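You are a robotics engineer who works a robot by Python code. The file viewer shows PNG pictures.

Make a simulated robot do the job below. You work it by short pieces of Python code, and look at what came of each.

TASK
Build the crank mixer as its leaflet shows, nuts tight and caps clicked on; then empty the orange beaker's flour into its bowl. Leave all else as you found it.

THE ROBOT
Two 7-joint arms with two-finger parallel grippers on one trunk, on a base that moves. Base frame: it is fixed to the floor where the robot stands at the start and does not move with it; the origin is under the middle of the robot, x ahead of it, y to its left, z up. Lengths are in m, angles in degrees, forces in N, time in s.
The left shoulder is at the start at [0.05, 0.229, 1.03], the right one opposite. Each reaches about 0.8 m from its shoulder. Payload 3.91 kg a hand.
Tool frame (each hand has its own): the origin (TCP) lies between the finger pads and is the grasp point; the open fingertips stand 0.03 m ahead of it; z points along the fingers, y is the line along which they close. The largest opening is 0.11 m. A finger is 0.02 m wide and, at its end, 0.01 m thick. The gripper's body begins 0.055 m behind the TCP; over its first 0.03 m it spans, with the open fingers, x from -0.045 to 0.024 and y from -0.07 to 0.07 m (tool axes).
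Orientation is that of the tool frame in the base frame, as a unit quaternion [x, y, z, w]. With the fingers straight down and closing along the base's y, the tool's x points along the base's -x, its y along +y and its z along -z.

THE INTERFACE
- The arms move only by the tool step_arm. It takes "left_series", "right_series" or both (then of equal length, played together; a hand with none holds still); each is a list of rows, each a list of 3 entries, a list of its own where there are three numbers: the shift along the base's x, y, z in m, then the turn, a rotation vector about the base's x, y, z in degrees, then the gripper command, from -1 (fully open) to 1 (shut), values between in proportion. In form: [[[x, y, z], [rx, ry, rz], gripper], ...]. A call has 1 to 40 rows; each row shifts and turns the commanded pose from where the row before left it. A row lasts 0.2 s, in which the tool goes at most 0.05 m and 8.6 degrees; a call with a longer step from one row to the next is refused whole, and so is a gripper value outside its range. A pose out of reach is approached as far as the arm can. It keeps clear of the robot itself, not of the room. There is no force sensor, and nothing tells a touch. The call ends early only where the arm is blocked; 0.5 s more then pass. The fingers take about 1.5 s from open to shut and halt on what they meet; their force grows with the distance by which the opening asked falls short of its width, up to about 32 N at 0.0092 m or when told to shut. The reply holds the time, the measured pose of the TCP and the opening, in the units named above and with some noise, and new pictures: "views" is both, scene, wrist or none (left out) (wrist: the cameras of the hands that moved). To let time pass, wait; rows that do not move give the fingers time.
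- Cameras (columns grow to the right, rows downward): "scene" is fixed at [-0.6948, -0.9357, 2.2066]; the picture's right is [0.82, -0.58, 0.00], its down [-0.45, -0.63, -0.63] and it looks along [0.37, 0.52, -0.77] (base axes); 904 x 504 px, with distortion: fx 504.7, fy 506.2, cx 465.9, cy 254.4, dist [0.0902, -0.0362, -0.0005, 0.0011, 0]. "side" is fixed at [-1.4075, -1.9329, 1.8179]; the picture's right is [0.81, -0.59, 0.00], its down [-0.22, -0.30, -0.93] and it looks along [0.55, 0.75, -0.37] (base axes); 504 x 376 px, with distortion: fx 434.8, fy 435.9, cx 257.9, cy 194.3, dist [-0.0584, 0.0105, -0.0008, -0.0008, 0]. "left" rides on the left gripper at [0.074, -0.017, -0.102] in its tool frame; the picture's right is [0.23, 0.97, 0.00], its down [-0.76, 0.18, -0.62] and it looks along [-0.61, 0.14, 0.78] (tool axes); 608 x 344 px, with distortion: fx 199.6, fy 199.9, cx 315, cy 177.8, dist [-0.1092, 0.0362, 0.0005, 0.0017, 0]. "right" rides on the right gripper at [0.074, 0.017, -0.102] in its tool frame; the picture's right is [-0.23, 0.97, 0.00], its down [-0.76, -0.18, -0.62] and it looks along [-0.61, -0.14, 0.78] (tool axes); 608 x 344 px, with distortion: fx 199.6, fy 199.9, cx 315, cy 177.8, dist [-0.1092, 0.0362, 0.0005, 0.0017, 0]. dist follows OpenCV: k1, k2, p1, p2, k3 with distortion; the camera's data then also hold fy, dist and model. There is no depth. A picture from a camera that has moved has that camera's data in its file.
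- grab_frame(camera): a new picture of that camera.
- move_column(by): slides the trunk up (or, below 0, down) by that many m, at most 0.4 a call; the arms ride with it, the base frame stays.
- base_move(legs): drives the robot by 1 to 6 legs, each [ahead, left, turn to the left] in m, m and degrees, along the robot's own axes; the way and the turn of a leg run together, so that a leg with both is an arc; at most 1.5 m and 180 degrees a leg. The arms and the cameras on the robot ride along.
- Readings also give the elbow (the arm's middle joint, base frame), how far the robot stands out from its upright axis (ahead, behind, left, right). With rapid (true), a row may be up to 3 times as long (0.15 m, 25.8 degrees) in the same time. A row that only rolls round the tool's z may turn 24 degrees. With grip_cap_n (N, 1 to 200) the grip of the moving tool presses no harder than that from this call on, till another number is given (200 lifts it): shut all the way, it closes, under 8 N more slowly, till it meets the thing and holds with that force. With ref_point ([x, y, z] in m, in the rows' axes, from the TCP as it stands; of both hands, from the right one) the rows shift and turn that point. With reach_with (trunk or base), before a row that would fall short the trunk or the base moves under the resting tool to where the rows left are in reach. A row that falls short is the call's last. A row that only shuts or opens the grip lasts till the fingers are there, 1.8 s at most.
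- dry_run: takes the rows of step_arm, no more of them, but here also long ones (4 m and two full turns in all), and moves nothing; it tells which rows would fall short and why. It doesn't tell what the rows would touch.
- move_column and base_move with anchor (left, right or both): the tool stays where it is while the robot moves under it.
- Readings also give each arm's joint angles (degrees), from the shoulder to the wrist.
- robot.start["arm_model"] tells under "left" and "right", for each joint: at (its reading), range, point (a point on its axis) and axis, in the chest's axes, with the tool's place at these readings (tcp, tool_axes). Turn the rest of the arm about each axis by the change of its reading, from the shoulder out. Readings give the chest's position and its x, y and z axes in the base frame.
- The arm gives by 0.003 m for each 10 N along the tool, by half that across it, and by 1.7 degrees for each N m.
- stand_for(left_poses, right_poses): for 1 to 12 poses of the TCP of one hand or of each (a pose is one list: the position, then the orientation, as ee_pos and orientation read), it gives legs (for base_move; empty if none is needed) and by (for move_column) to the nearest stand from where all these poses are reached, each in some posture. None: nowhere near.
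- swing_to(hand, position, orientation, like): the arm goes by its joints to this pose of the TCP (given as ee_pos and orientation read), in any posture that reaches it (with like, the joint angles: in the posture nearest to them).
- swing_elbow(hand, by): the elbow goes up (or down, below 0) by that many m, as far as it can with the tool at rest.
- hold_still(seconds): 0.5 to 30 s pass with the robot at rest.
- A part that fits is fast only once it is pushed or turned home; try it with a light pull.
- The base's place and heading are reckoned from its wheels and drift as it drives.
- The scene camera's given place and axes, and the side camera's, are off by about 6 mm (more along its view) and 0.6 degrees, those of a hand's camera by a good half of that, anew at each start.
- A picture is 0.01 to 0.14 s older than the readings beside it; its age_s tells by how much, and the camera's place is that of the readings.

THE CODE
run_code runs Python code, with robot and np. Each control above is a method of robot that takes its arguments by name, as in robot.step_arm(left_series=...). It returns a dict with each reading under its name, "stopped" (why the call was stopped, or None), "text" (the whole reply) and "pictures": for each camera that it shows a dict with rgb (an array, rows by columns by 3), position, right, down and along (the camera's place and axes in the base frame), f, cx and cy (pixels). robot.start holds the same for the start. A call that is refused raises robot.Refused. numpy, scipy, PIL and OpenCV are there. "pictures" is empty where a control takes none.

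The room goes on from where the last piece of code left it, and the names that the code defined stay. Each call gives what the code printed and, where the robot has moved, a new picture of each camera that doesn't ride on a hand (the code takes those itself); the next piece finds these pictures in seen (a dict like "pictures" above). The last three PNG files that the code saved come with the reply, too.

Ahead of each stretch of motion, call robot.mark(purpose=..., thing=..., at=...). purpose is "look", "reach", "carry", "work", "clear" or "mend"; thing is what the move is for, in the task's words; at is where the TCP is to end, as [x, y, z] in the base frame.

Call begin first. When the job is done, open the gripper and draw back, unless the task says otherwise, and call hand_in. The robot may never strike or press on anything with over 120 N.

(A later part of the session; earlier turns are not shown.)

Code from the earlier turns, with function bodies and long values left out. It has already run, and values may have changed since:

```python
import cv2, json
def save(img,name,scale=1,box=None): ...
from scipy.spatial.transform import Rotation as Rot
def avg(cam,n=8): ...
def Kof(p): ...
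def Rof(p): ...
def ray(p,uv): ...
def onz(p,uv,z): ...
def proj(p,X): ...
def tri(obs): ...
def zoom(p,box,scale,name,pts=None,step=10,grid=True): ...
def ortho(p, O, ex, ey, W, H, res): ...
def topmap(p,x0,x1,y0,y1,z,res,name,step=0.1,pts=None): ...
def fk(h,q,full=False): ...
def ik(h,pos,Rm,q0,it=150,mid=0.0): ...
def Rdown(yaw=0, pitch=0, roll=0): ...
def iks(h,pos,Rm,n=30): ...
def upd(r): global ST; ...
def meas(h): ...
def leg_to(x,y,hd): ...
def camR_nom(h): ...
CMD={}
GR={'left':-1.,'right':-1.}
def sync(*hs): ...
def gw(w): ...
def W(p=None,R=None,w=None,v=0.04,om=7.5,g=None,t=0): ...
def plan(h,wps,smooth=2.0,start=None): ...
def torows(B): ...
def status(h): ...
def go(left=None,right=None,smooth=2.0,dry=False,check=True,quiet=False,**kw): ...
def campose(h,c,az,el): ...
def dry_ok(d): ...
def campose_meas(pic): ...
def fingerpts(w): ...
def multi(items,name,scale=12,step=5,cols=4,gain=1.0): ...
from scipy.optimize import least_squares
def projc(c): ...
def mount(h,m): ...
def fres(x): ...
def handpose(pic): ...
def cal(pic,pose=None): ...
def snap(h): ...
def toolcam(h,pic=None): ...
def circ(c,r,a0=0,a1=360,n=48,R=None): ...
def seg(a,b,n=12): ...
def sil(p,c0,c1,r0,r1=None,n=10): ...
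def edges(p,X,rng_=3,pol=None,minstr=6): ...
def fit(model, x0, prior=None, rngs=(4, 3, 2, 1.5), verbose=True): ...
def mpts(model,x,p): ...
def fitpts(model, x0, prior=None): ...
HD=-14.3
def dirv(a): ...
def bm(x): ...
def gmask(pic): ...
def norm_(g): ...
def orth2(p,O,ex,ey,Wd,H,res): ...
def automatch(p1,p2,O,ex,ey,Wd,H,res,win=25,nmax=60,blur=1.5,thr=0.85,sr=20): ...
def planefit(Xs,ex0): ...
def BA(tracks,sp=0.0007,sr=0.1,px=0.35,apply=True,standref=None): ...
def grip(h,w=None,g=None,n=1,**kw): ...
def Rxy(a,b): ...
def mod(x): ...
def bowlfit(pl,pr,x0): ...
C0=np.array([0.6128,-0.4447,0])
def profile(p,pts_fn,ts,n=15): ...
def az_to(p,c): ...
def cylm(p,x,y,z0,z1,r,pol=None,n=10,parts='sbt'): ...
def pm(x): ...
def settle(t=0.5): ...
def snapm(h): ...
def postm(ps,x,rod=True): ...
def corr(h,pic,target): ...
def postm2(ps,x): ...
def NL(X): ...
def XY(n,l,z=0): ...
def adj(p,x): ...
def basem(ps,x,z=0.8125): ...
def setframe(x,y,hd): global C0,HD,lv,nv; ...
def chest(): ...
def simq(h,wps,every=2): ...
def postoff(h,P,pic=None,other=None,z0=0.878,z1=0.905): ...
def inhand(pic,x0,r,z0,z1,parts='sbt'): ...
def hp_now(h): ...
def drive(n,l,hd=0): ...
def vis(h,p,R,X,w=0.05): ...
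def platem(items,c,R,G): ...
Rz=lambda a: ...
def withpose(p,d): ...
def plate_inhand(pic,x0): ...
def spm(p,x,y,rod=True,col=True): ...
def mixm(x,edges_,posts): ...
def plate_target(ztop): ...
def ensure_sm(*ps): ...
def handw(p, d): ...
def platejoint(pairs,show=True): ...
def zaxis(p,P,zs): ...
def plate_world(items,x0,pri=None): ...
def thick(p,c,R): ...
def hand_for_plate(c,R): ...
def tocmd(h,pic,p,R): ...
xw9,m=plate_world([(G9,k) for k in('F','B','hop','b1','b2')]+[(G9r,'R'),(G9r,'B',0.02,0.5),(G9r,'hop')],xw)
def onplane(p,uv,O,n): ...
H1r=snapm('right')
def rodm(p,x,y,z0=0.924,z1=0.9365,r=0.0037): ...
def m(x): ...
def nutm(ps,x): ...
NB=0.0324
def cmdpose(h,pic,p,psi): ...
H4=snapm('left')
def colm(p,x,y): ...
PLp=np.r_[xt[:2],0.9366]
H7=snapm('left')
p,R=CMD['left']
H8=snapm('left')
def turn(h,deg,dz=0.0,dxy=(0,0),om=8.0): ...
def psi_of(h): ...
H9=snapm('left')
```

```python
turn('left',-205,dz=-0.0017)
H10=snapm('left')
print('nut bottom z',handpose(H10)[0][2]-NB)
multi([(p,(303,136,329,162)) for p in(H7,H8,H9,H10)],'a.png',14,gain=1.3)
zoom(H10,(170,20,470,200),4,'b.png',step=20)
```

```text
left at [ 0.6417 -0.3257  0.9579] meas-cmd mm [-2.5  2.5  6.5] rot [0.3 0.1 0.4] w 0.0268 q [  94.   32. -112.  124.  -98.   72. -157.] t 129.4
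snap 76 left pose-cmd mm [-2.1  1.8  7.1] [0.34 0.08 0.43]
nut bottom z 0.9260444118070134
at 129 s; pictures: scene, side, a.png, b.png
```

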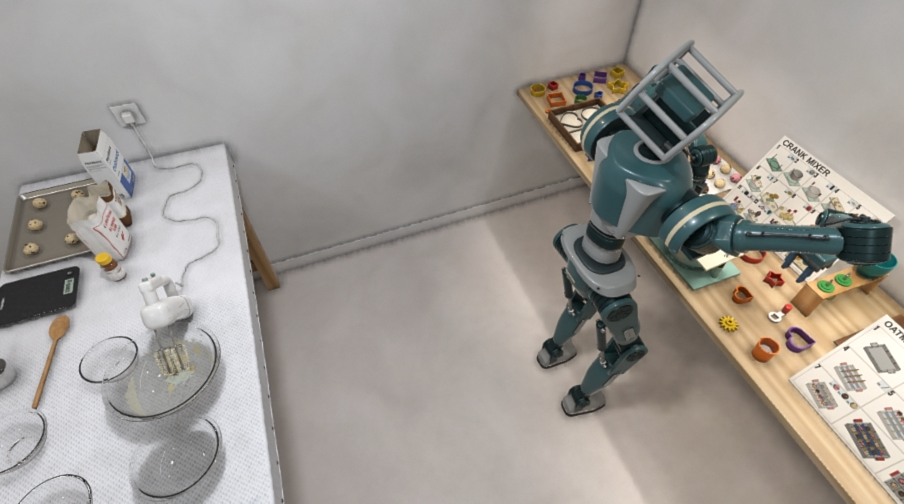

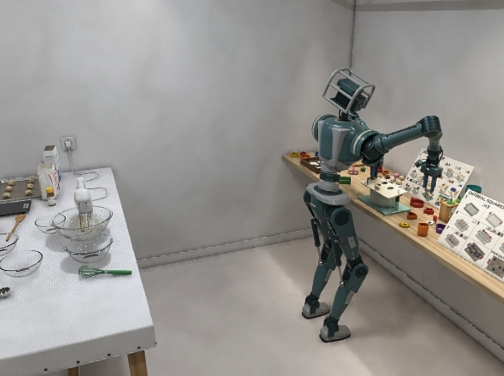

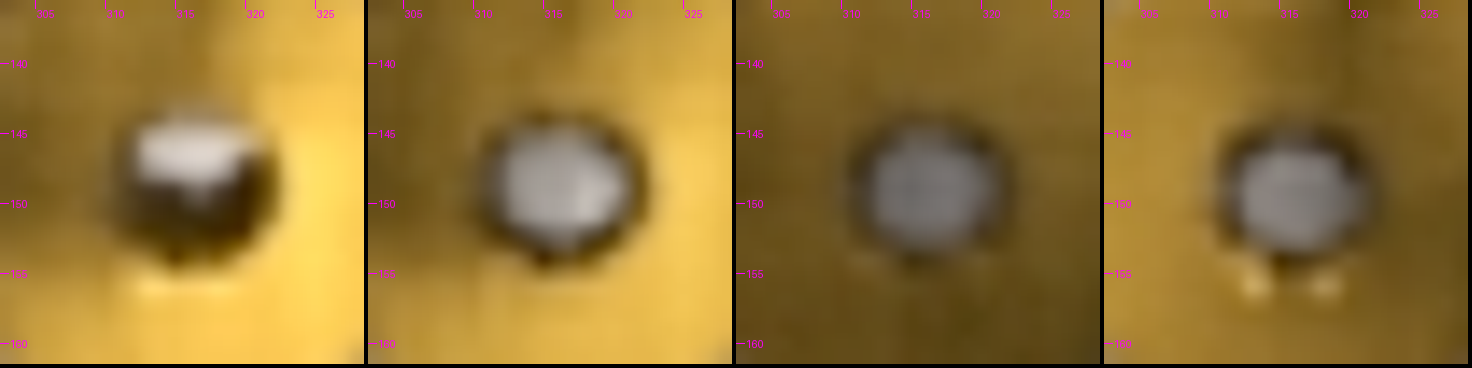

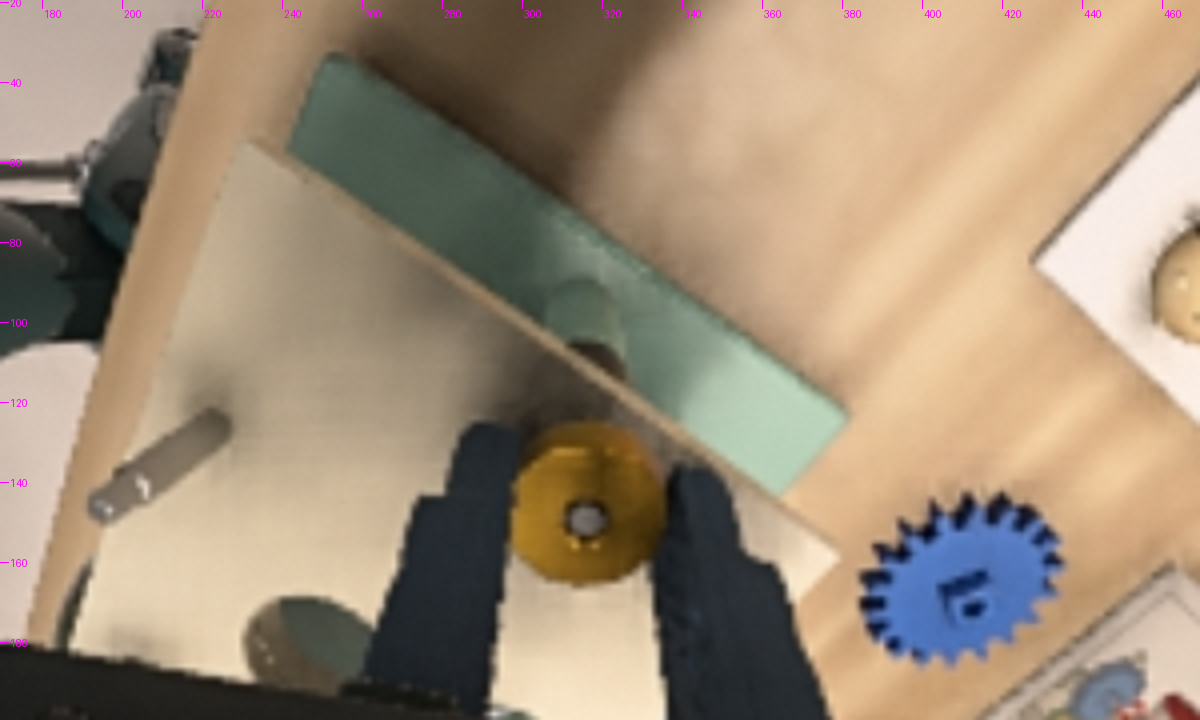

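```python
for p,its in((H4,['L','F','B','b1','b2']),(H8,['L','F','B']),(H9,['B','L','b1','b2','F']),(H10,['L','F','B','b1'])):
    items=[(p,k) for k in its]
    xw_,m=plate_world(items,[C0[0],C0[1],0.921,HD,xw9[4],xw9[5]],[.001,.001,.004,.3,.02,.1])
    R=Rxy(xw_[4],xw_[5])@Rz(xw_[3]); print('  z at left hole',(xw_[:3]+R@[0,0.118,0])[2])
zoom(H10,(170,20,470,200),4,'b.png',mpts(m,xw_,H10),step=20)
H10r=snapm('right')
multi([(H1r,(400,0,608,110)),(H10r,(400,0,608,110))],'a.png',6,step=20,cols=1)
```

```text
fit [  0.6141  -0.439    0.9232 -14.0574  -0.0311  -0.1104] sd mm [  0.25   0.27   0.52 218.5    5.38  13.83] n 67 med px 0.16
tilt deg about n,l -0.2073590395296349 -6.568454498267995 NL [-0.0006  0.0029  0.9232]
  z at left hole 0.92275661014758
fit [  0.6129  -0.4415   0.9209 -13.875   -0.0358  -0.1418] sd mm [  0.31   0.27   1.64 252.72  13.05  11.66] n 39 med px 0.19
tilt deg about n,l -0.03548884413213571 -8.379446750447007 NL [-0.0012  0.0001  0.9209]
  z at left hole 0.9207923703687866
fit [  0.6146  -0.4402   0.9207 -13.9718  -0.0421  -0.139 ] sd mm [ 0.12  0.07  0.26 88.22  3.04  2.15] n 100 med px 0.13
tilt deg about n,l -0.4251532929668269 -8.311435614415469 NL [0.0001 0.0018 0.9207]
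  z at left hole 0.9198157001334081
fit [  0.6131  -0.439    0.9223 -14.0583  -0.049   -0.1435] sd mm [  0.25   0.25   1.25 201.85  11.92  13.16] n 45 med px 0.12
tilt deg about n,l -0.7434703723344611 -8.656115376370611 NL [-0.0016  0.0026  0.9223]
  z at left hole 0.9208101490176397
snap 77 right pose-cmd mm [ 0.1 -2.7  1. ] [-0.06 -0.13  0.16]
at 129 s; pictures: b.png, a.png
```

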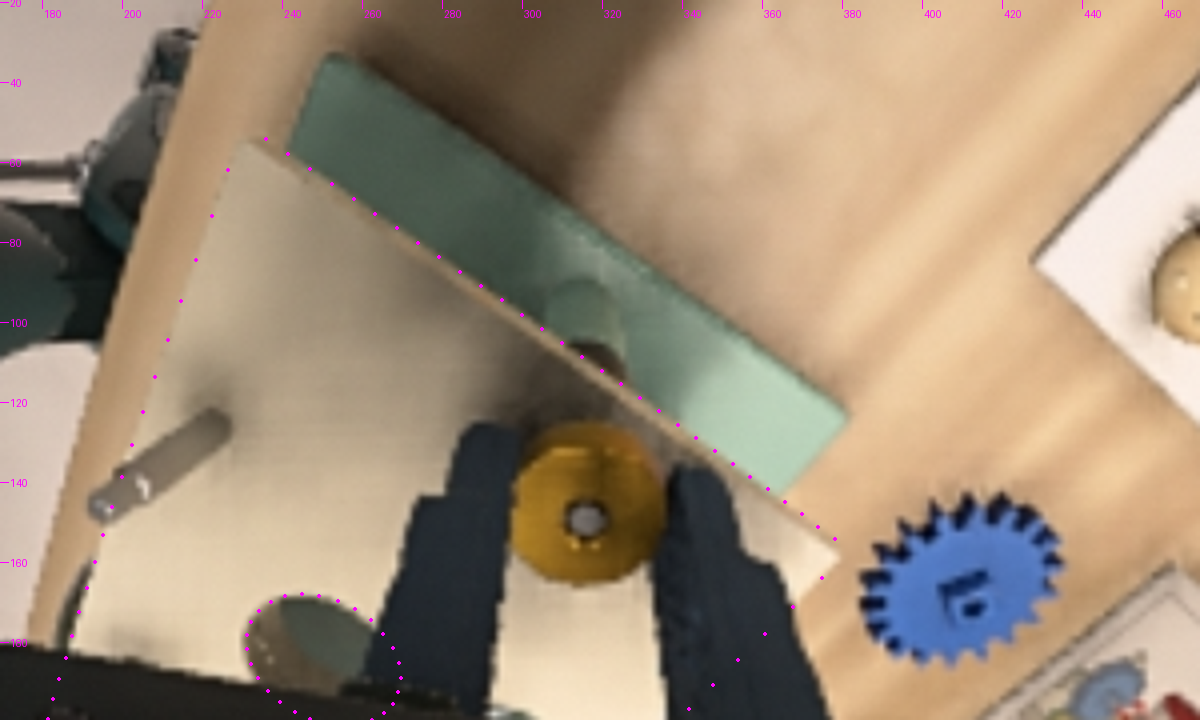

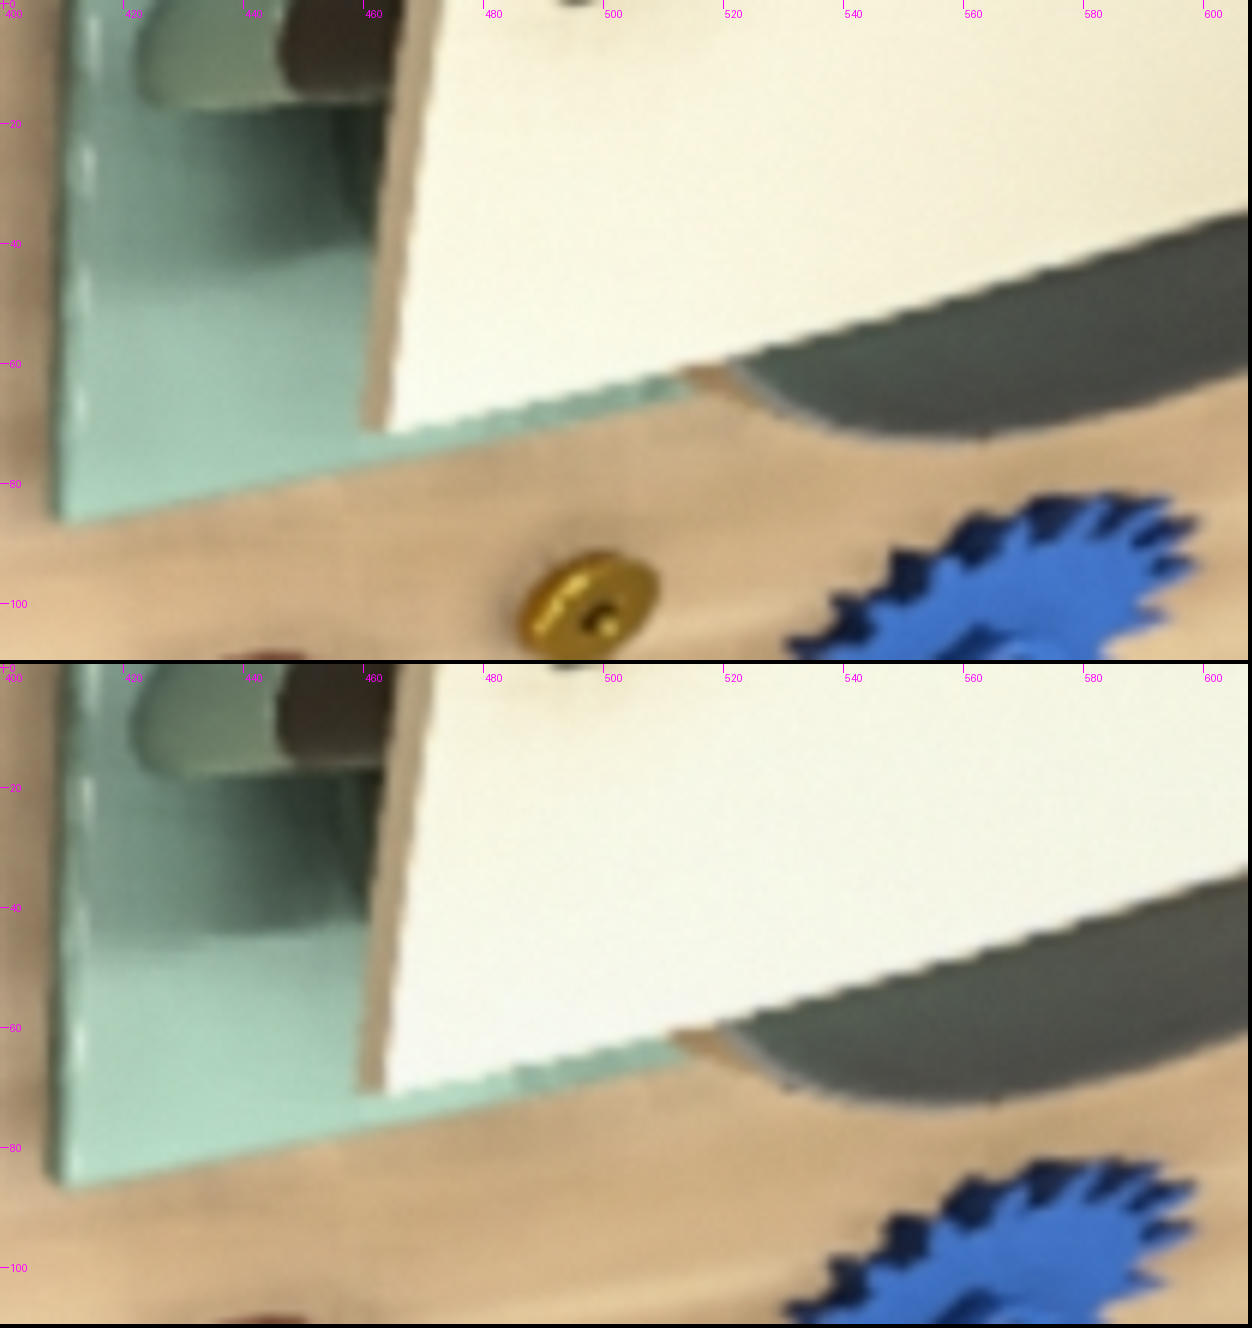

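```python
p,R=CMD['left']
go(left=[W(p+[0,0,0.008],v=0.003)],smooth=0.5)
H11=snapm('left')
print('nut bottom z',handpose(H11)[0][2]-NB)
multi([(p,(303,136,329,162)) for p in(H8,H10,H11)],'a.png',14,gain=1.3)
```

```text
left at [ 0.6417 -0.3257  0.9579] meas-cmd mm [-2.5  2.5 -1.5] rot [0.2 0.2 0.4] w 0.0268 q [  94.   32. -112.  124.  -98.   72. -157.] t 130.3
snap 78 left pose-cmd mm [-2.1  1.7 -0.9] [0.32 0.15 0.39]
nut bottom z 0.9260569607495609
at 130 s; pictures: scene, side, a.png
```

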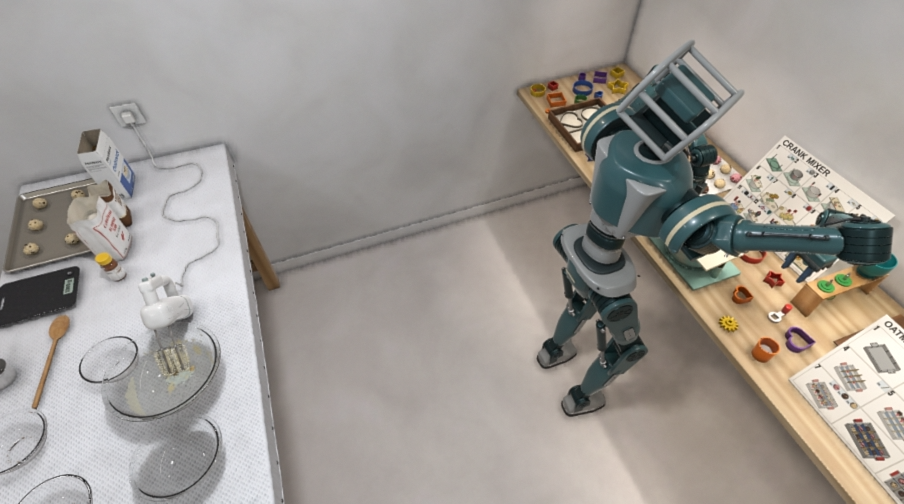

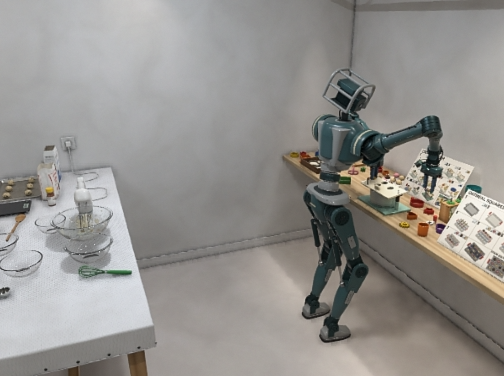

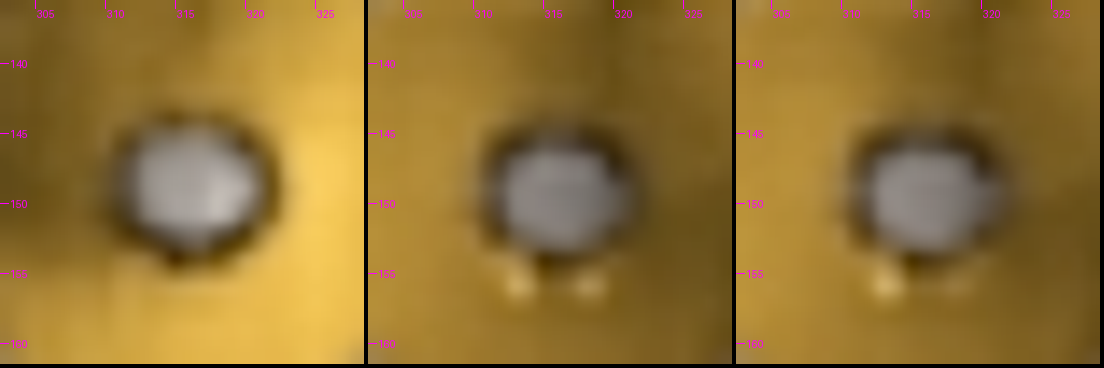

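```python
def roll(h,deg,step=20.0):
    n=int(np.ceil(abs(deg)/step)); w=np.ones(n+1); w[0]=w[-1]=0.5; d=deg*w/w.sum()
    p,R=CMD[h]; ax=-R[:,2]
    r=upd(robot.step_arm(**{h+'_series':[[[0,0,0],(ax*a).tolist(),GR[h]] for a in d]}))
    CMD[h]=(p,Rot.from_rotvec(ax*deg,degrees=True).as_matrix()@R); status(h)
    if r.get('stopped'): print(r['text'])
    return r
p,R=CMD['left']
go(left=[W(p+[0,0,-0.0038],v=0.004),W(w=0.036,t=1.5)],smooth=0.5)
roll('left',320,23)
H12=snapm('left')
grip('left',g=1)
roll('left',-320,18)
H13=snapm('left')
print('nut bottom z',handpose(H13)[0][2]-NB)
multi([(p,(293,120,339,172)) for p in(H11,H12,H13)],'a.png',10,gain=1.3)
```

```text
left at [ 0.6417 -0.3268  0.9577] meas-cmd mm [-2.5  1.4  2.1] rot [0.2 0.  0.4] w 0.0361 q [  94.   32. -112.  124.  -99.   72. -156.] t 131.2
left at [ 0.6437 -0.3285  0.9567] meas-cmd mm [-0.5 -0.3  1.1] rot [ 0.1 -0.6  0.3] w 0.0361 q [  76.   35.  -93.  124. -106.   87.  161.] t 134.6
snap 79 left pose-cmd mm [-0.3 -0.3  0.6] [ 0.21 -0.61  0.49]
left at [ 0.6426 -0.3279  0.9577] meas-cmd mm [-1.6  0.3  2.1] rot [ 0.2 -0.5  0.5] w 0.0272 q [  76.   35.  -93.  124. -106.   87.  161.] t 135.2
left at [ 0.6433 -0.327   0.9547] meas-cmd mm [-0.9  1.2 -0.9] rot [0.5 0.1 0.2] w 0.0272 q [  95.   32. -112.  124.  -98.   72. -157.] t 139.4
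snap 80 left pose-cmd mm [-1.   0.2 -0.8] [0.5  0.13 0.21]
nut bottom z 0.9223328134230171
at 139 s; pictures: scene, side, a.png
```

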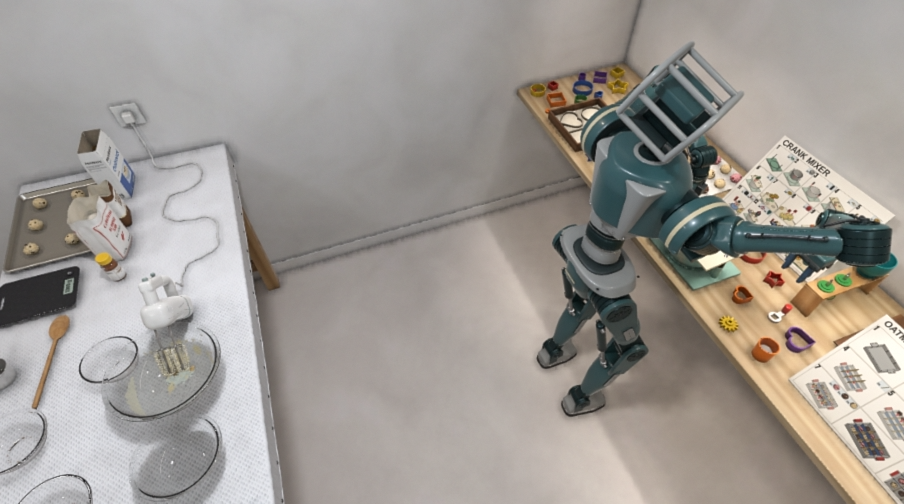

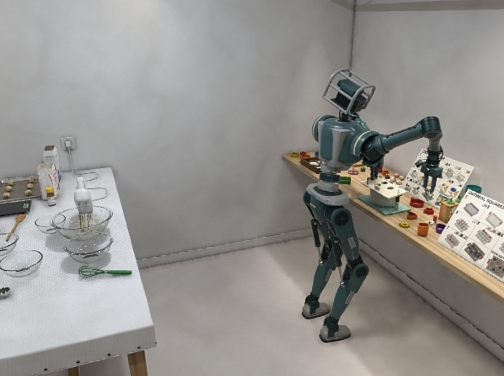

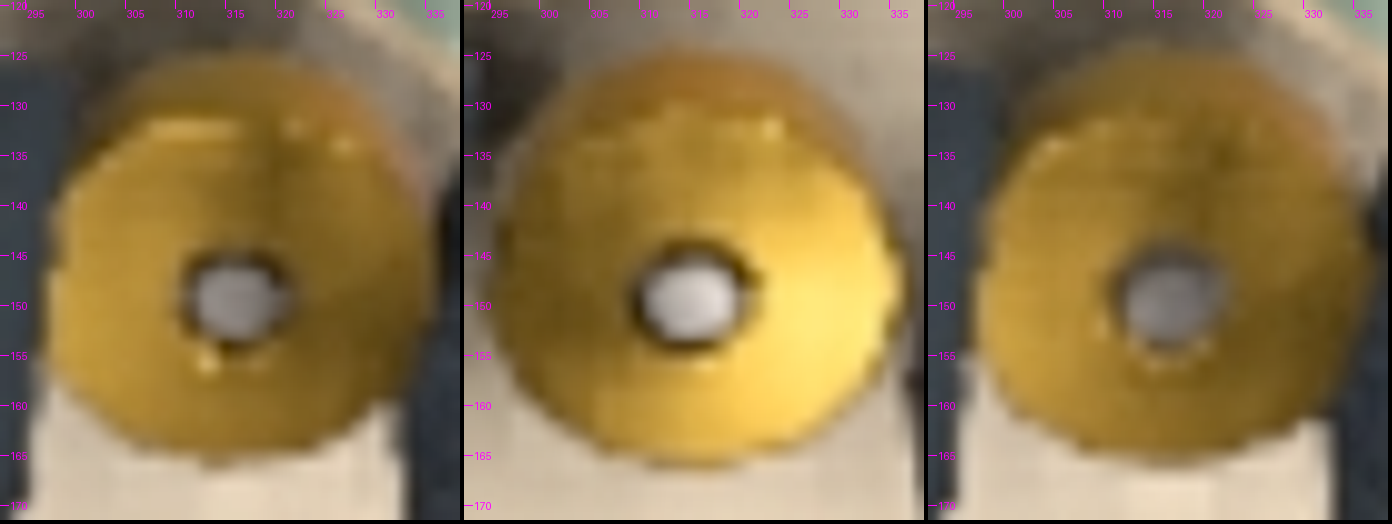

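```python
multi([(H11,(170,20,470,200)),(H13,(170,20,470,200))],'a.png',4,step=20,cols=1)
def flowcmp(a,b,pts,win=21):
    A=cv2.cvtColor(a['rgb'],cv2.COLOR_RGB2GRAY);B=cv2.cvtColor(b['rgb'],cv2.COLOR_RGB2GRAY)
    q,st,er=cv2.calcOpticalFlowPyrLK(norm_(A),norm_(B),np.array(pts,np.float32).reshape(-1,1,2),None,winSize=(win,win),maxLevel=1)
    return q.reshape(-1,2)
pts=[(252,33),(381,123),(428,85),(410,167),(231,55),(379,158),(221,126),(195,146)]
q=flowcmp(H11,H13,pts); print((q-pts).round(2))
zs=[0.8125,0.8125,0.803,0.815,0.909,0.929,0.911,0.95]
X=np.array([onz(H11,uv,z) for uv,z in zip(pts,zs)]); print('predicted by readings',(proj(H13,X)-pts).round(2))
```

```text
[[-0.68 -1.12]
 [ 0.89  0.01]
 [ 1.39 -0.26]
 [ 1.05  0.53]
 [-0.43 -0.7 ]
 [ 0.9   0.37]
 [-1.39  0.22]
 [-1.75  0.58]]
predicted by readings [[-2.   -1.19]
 [ 0.52 -0.04]
 [ 1.13 -0.81]
 [ 1.02  0.48]
 [-3.56 -1.73]
 [ 0.98  0.59]
 [-3.    0.38]
 [-4.49  0.93]]
at 139 s; pictures: a.png
```

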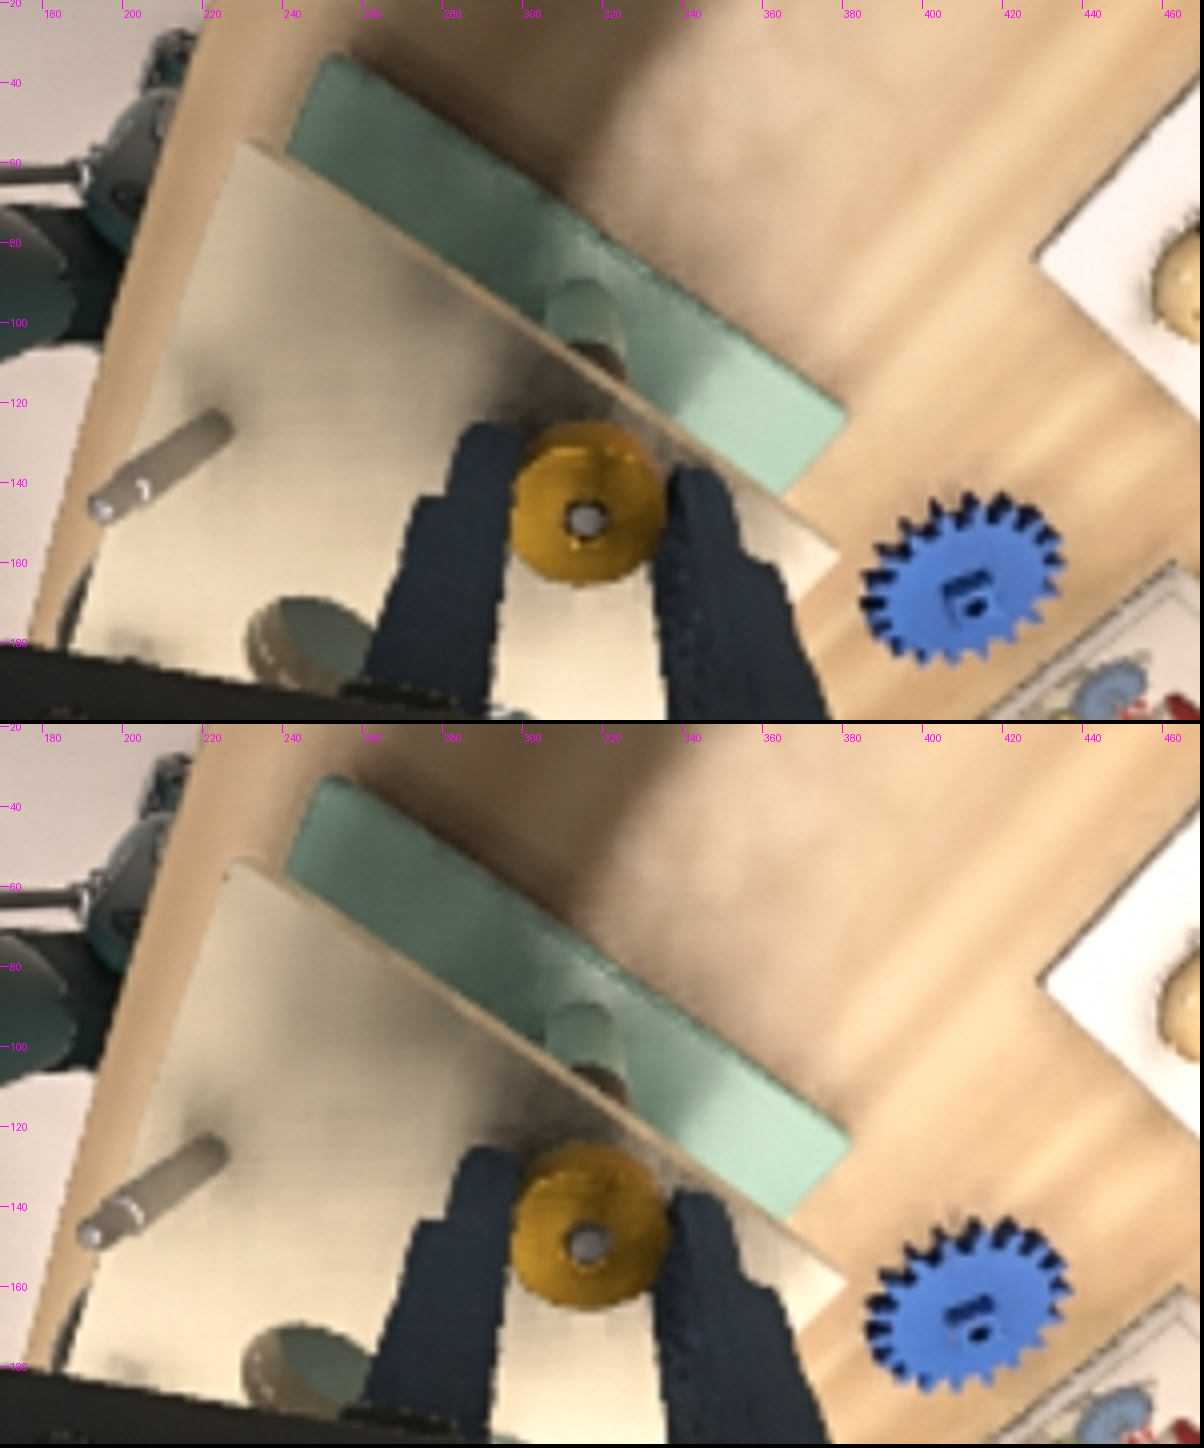

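```python
s=least_squares(lambda d:np.r_[((proj(withpose(H11,d),X)-q)/0.15).ravel(),d[3:]/0.004,d[:3]/0.003],np.zeros(6),x_scale=1e-3); print(s.x*1000)
p,R=CMD['left']
go(left=[W(p+[0,0,-0.0025],w=0.036,t=1.5)],smooth=0.5)
roll('left',320,23)
grip('left',g=1)
p,R=CMD['left']
turn('left',-20,dz=-0.0025)
roll('left',-160,18)
H14=snapm('left')
print('nut bottom z',handpose(H14)[0][2]-NB)
xw_,m=plate_world([(H14,k) for k in('B','L','b1','b2','F')],[C0[0],C0[1],0.921,HD,xw9[4]*.7,xw9[5]*.7],[.001,.001,.004,.3,.02,.1])
zoom(H14,(150,0,490,200),4,'b.png',mpts(m,xw_,H14),step=20)
```

```text
[ 0.2459 -0.6057 -2.1481 -1.3007  0.8903 -0.1279]
left at [ 0.6419 -0.3264  0.9541] meas-cmd mm [-2.3  1.8  1. ] rot [0.4 0.  0.4] w 0.0362 q [  94.   32. -112.  124.  -98.   72. -156.] t 140.3
left at [ 0.6421 -0.3265  0.9543] meas-cmd mm [-2.1  1.7  1.2] rot [ 0.1 -0.6  0.6] w 0.0362 q [  75.   35.  -93.  124. -107.   88.  161.] t 143.8
left at [ 0.6421 -0.3265  0.9555] meas-cmd mm [-2.1  1.7  2.4] rot [ 0.2 -0.7  0.4] w 0.0277 q [  75.   35.  -93.  124. -107.   88.  161.] t 144.4
left at [ 0.642  -0.3263  0.9553] meas-cmd mm [-2.2  1.9  4.7] rot [ 0.2 -0.4  0.5] w 0.0271 q [  76.   35.  -94.  124. -106.   87.  141.] t 145.6
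left at [ 0.6443 -0.3256  0.954 ] meas-cmd mm [0.1 2.6 3.4] rot [0.  0.4 0.5] w 0.0271 q [  88.   34. -106.  123. -101.   77.  -18.] t 147.9
snap 81 left pose-cmd mm [-0.1  2.   3.3] [-0.05  0.4   0.52]
nut bottom z 0.9214781889061417
fit [  0.6145  -0.4405   0.9206 -13.9111  -0.034   -0.1041] sd mm [  0.12   0.09   0.32 102.5    3.69   4.98] n 64 med px 0.13
tilt deg about n,l -0.45716575193375486 -6.25899810095198 NL [0.0001 0.0015 0.9206]
at 148 s; pictures: scene, side, b.png
```

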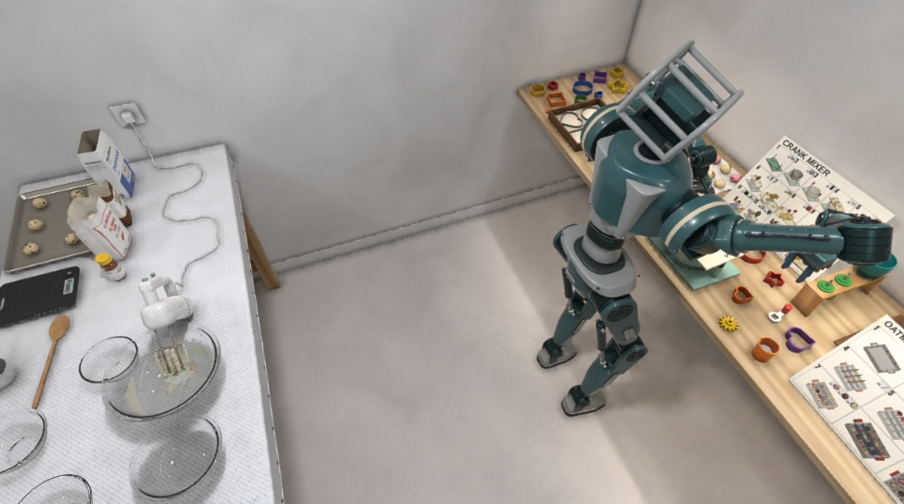

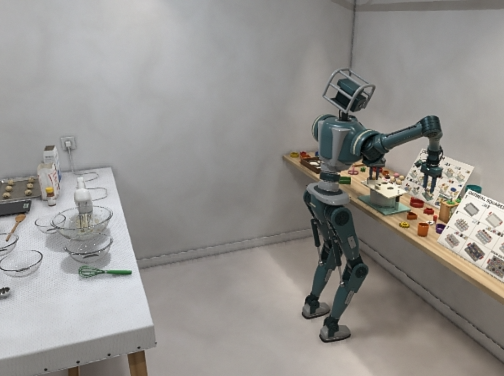

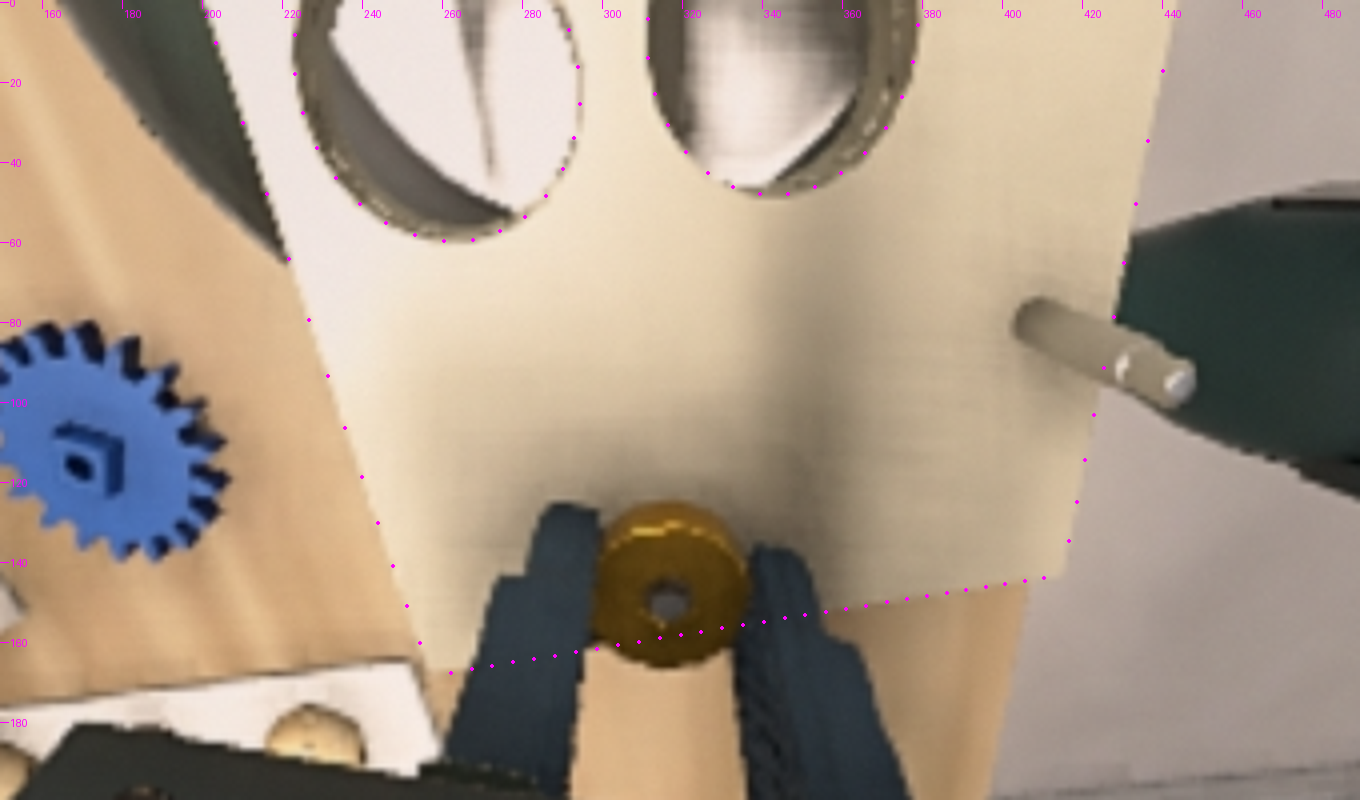

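```python
roll('left',-140,16)
H15=snapm('left')
print('nut bottom z',handpose(H15)[0][2]-NB)
xw_,m=plate_world([(H15,k) for k in('B','L','b1','F')],[C0[0],C0[1],0.9205,HD,xw9[4]*.5,xw9[5]*.5],[.001,.001,.002,.3,.02,.1])
multi([(H15,(170,20,470,200),mpts(m,xw_,H15))],'a.png',4,step=20,cols=1)
multi([(p,(293,120,339,172)) for p in(H13,H14,H15)],'b.png',10,gain=1.3)
```

```text
left at [ 0.6432 -0.3271  0.9538] meas-cmd mm [-1.   1.1  3.2] rot [ 0.6 -0.   0.4] w 0.0271 q [  95.   31. -113.  123.  -98.   71. -156.] t 150.3
snap 82 left pose-cmd mm [-1.1  0.1  2.9] [ 0.6  -0.04  0.38]
nut bottom z 0.9210870673447952
fit [  0.613   -0.442    0.9195 -14.1113  -0.0313  -0.0953] sd mm [  0.28   0.25   1.09 204.73  12.42  12.73] n 38 med px 0.15
tilt deg about n,l -0.4248787647229855 -5.73307050582434 NL [-0.001  -0.0003  0.9195]
at 150 s; pictures: scene, side, a.png, b.png
```

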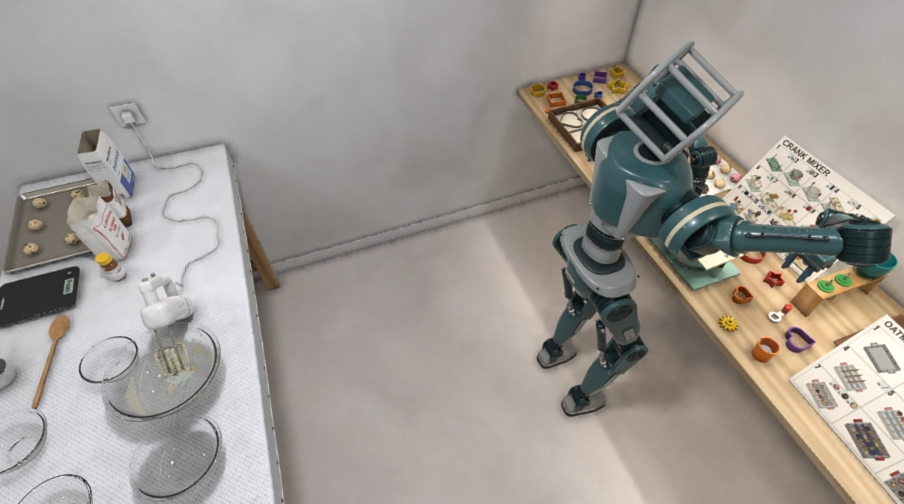

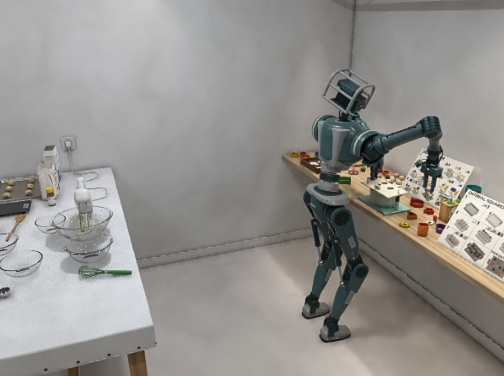

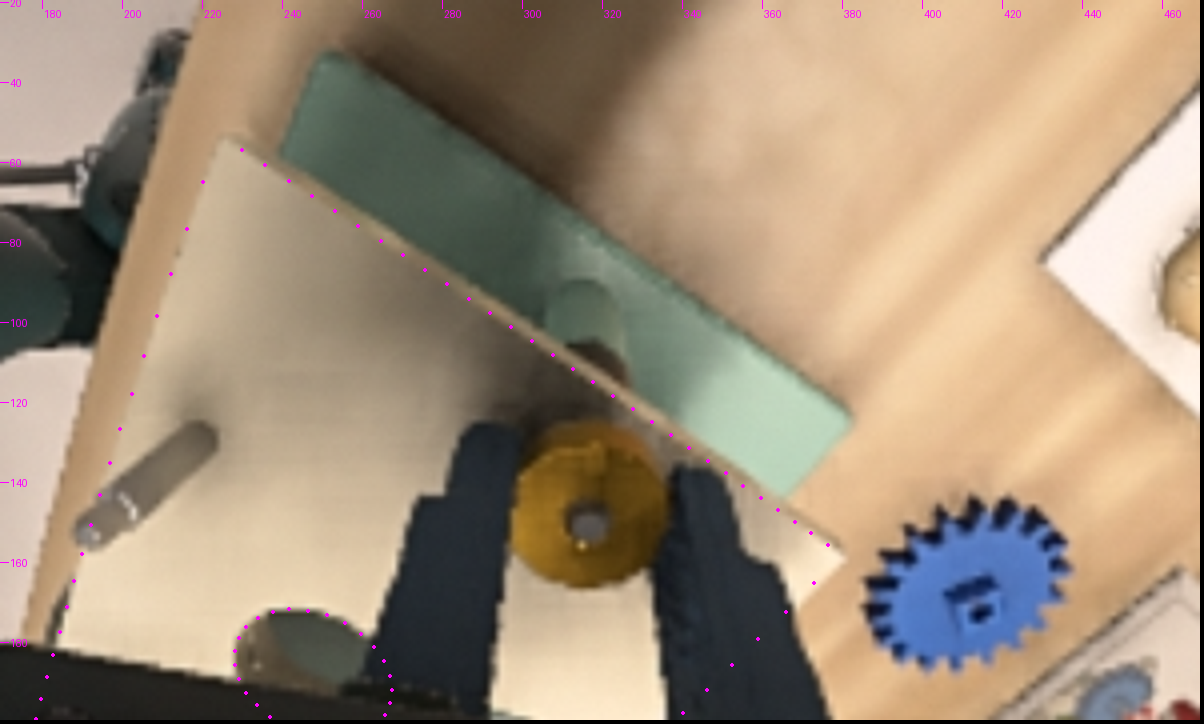

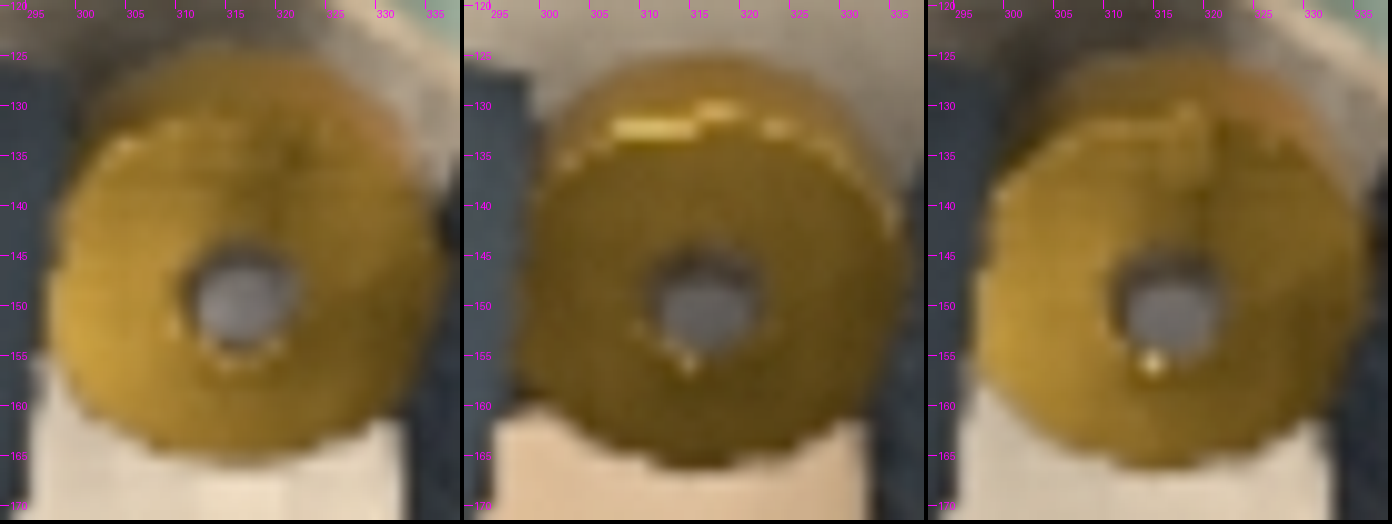

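```python
import inspect
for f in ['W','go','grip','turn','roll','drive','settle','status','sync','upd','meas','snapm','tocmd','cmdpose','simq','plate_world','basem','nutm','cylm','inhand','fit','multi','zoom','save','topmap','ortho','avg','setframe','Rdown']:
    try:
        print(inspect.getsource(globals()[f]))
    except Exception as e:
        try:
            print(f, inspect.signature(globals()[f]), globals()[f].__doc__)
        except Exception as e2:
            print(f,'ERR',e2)
status()
```

```text
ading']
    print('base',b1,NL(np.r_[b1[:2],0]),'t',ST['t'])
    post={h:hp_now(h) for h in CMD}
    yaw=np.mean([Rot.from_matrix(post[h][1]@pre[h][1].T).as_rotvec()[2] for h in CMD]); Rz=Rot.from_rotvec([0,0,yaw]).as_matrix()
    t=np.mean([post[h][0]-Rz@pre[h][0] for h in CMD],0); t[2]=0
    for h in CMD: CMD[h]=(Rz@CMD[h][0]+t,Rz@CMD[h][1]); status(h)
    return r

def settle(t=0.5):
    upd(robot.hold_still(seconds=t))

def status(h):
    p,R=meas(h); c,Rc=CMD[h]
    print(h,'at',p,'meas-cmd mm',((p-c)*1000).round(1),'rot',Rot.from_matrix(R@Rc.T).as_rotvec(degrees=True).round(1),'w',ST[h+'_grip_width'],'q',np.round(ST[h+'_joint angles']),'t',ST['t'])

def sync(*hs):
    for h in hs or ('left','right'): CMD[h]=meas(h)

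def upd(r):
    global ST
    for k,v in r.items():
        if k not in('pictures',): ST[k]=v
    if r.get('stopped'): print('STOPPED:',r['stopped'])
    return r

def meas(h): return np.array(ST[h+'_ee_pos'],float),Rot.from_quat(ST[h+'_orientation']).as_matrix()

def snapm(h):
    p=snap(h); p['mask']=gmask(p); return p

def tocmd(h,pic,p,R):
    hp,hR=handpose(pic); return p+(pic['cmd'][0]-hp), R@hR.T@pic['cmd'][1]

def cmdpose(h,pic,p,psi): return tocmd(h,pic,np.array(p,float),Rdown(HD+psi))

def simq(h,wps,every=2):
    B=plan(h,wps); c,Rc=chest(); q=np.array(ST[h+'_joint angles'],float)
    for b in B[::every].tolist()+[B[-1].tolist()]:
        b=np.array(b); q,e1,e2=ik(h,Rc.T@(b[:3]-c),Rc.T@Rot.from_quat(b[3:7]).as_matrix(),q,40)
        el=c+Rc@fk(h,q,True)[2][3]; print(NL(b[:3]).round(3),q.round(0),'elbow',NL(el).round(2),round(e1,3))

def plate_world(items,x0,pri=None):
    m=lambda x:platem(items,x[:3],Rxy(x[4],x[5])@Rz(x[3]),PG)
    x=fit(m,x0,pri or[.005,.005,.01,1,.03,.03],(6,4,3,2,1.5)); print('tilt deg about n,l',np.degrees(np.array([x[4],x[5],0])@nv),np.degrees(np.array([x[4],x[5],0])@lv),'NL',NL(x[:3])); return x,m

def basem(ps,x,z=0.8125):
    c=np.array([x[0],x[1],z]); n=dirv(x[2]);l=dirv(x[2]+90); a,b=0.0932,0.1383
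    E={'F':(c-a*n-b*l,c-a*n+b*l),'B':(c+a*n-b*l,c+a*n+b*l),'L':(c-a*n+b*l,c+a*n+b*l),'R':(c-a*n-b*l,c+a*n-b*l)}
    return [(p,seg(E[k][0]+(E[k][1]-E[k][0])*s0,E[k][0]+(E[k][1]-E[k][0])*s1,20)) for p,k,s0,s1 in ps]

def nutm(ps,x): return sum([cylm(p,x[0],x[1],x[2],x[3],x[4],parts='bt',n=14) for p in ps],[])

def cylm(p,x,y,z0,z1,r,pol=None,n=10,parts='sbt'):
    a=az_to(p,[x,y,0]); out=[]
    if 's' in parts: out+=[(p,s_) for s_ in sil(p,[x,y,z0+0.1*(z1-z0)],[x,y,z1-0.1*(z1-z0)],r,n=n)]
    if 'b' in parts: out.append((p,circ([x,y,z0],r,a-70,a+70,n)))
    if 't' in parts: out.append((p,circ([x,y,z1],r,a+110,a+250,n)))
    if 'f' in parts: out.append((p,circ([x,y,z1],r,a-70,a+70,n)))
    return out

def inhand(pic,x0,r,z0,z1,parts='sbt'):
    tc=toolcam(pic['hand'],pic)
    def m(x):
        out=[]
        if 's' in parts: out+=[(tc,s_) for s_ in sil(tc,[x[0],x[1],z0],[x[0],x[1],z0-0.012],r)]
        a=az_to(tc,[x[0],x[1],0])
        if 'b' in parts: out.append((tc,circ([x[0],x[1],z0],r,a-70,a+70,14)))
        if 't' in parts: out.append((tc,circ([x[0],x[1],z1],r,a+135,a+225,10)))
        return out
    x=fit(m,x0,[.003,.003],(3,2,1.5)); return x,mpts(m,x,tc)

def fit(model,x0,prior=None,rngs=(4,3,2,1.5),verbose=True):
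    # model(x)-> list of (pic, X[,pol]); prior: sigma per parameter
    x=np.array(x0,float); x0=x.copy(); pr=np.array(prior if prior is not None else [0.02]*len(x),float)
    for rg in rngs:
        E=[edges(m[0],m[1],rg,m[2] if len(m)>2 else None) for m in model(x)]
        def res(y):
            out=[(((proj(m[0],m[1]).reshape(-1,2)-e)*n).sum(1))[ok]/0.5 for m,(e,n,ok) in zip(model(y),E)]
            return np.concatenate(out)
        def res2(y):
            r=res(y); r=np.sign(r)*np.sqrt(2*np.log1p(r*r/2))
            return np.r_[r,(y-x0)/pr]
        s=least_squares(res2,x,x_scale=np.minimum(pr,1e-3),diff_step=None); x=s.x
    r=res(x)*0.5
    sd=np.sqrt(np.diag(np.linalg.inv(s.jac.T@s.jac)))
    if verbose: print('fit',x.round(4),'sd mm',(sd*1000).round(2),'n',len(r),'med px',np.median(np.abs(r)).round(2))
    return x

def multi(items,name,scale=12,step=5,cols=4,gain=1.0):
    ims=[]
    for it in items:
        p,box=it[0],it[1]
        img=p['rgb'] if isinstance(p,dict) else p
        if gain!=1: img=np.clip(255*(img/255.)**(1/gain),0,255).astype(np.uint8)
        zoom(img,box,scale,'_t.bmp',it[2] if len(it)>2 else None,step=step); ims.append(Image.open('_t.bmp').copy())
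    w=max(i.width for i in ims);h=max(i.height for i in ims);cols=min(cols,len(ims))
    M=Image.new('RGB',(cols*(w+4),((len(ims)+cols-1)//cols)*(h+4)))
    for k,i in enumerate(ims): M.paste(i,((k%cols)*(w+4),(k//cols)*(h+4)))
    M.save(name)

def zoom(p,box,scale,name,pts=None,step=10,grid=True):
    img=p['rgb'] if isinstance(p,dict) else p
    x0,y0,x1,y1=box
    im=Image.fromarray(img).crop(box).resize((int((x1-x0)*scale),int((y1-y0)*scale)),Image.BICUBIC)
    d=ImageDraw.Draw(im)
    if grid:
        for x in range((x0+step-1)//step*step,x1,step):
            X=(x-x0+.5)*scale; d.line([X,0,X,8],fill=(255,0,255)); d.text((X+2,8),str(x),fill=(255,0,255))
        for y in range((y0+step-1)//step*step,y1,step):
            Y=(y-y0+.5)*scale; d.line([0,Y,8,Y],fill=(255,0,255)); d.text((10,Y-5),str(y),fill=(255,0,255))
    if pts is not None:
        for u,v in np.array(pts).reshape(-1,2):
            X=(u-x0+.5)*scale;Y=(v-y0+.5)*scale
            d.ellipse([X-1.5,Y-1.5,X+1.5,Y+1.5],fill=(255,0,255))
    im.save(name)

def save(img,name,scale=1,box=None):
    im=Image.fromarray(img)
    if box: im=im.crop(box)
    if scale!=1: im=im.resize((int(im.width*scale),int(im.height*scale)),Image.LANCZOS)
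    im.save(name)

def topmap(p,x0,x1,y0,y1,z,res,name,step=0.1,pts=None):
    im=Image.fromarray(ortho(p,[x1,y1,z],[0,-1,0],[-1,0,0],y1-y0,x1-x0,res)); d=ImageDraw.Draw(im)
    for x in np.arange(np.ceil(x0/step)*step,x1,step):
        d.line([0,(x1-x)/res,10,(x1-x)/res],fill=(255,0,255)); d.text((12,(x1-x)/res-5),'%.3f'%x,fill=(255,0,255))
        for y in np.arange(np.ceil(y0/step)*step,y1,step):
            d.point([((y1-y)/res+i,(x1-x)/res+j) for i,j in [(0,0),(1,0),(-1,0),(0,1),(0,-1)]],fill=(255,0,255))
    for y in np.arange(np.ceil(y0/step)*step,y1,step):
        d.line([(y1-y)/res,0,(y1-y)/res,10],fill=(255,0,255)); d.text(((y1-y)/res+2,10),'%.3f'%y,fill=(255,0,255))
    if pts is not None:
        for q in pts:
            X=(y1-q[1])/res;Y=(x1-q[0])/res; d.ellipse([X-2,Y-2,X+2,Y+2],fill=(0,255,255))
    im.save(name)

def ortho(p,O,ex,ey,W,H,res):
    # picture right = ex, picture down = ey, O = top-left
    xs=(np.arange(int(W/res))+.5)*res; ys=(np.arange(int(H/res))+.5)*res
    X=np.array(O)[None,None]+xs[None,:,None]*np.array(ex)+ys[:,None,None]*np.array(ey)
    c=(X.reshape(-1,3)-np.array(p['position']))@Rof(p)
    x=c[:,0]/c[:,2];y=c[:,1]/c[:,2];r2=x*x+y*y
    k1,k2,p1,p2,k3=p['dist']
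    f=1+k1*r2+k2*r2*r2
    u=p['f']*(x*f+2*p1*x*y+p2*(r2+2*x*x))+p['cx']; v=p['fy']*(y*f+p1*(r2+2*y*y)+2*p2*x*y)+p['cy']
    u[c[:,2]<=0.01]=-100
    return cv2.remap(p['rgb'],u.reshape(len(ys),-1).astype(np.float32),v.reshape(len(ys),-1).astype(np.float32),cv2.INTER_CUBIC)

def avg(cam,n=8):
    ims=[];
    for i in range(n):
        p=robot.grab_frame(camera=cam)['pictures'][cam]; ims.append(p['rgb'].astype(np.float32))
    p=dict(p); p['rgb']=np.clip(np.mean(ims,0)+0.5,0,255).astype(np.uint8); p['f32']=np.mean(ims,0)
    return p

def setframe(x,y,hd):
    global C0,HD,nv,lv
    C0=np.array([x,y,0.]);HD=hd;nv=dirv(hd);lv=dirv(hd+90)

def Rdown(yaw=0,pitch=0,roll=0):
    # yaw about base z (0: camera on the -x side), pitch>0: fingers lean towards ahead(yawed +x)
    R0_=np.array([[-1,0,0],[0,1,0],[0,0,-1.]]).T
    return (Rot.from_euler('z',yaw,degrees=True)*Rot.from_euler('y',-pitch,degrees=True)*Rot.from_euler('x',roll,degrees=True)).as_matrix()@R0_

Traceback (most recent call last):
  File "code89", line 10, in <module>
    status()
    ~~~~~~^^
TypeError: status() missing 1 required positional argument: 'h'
at 150 s; pictures: none, as the robot has not moved
```

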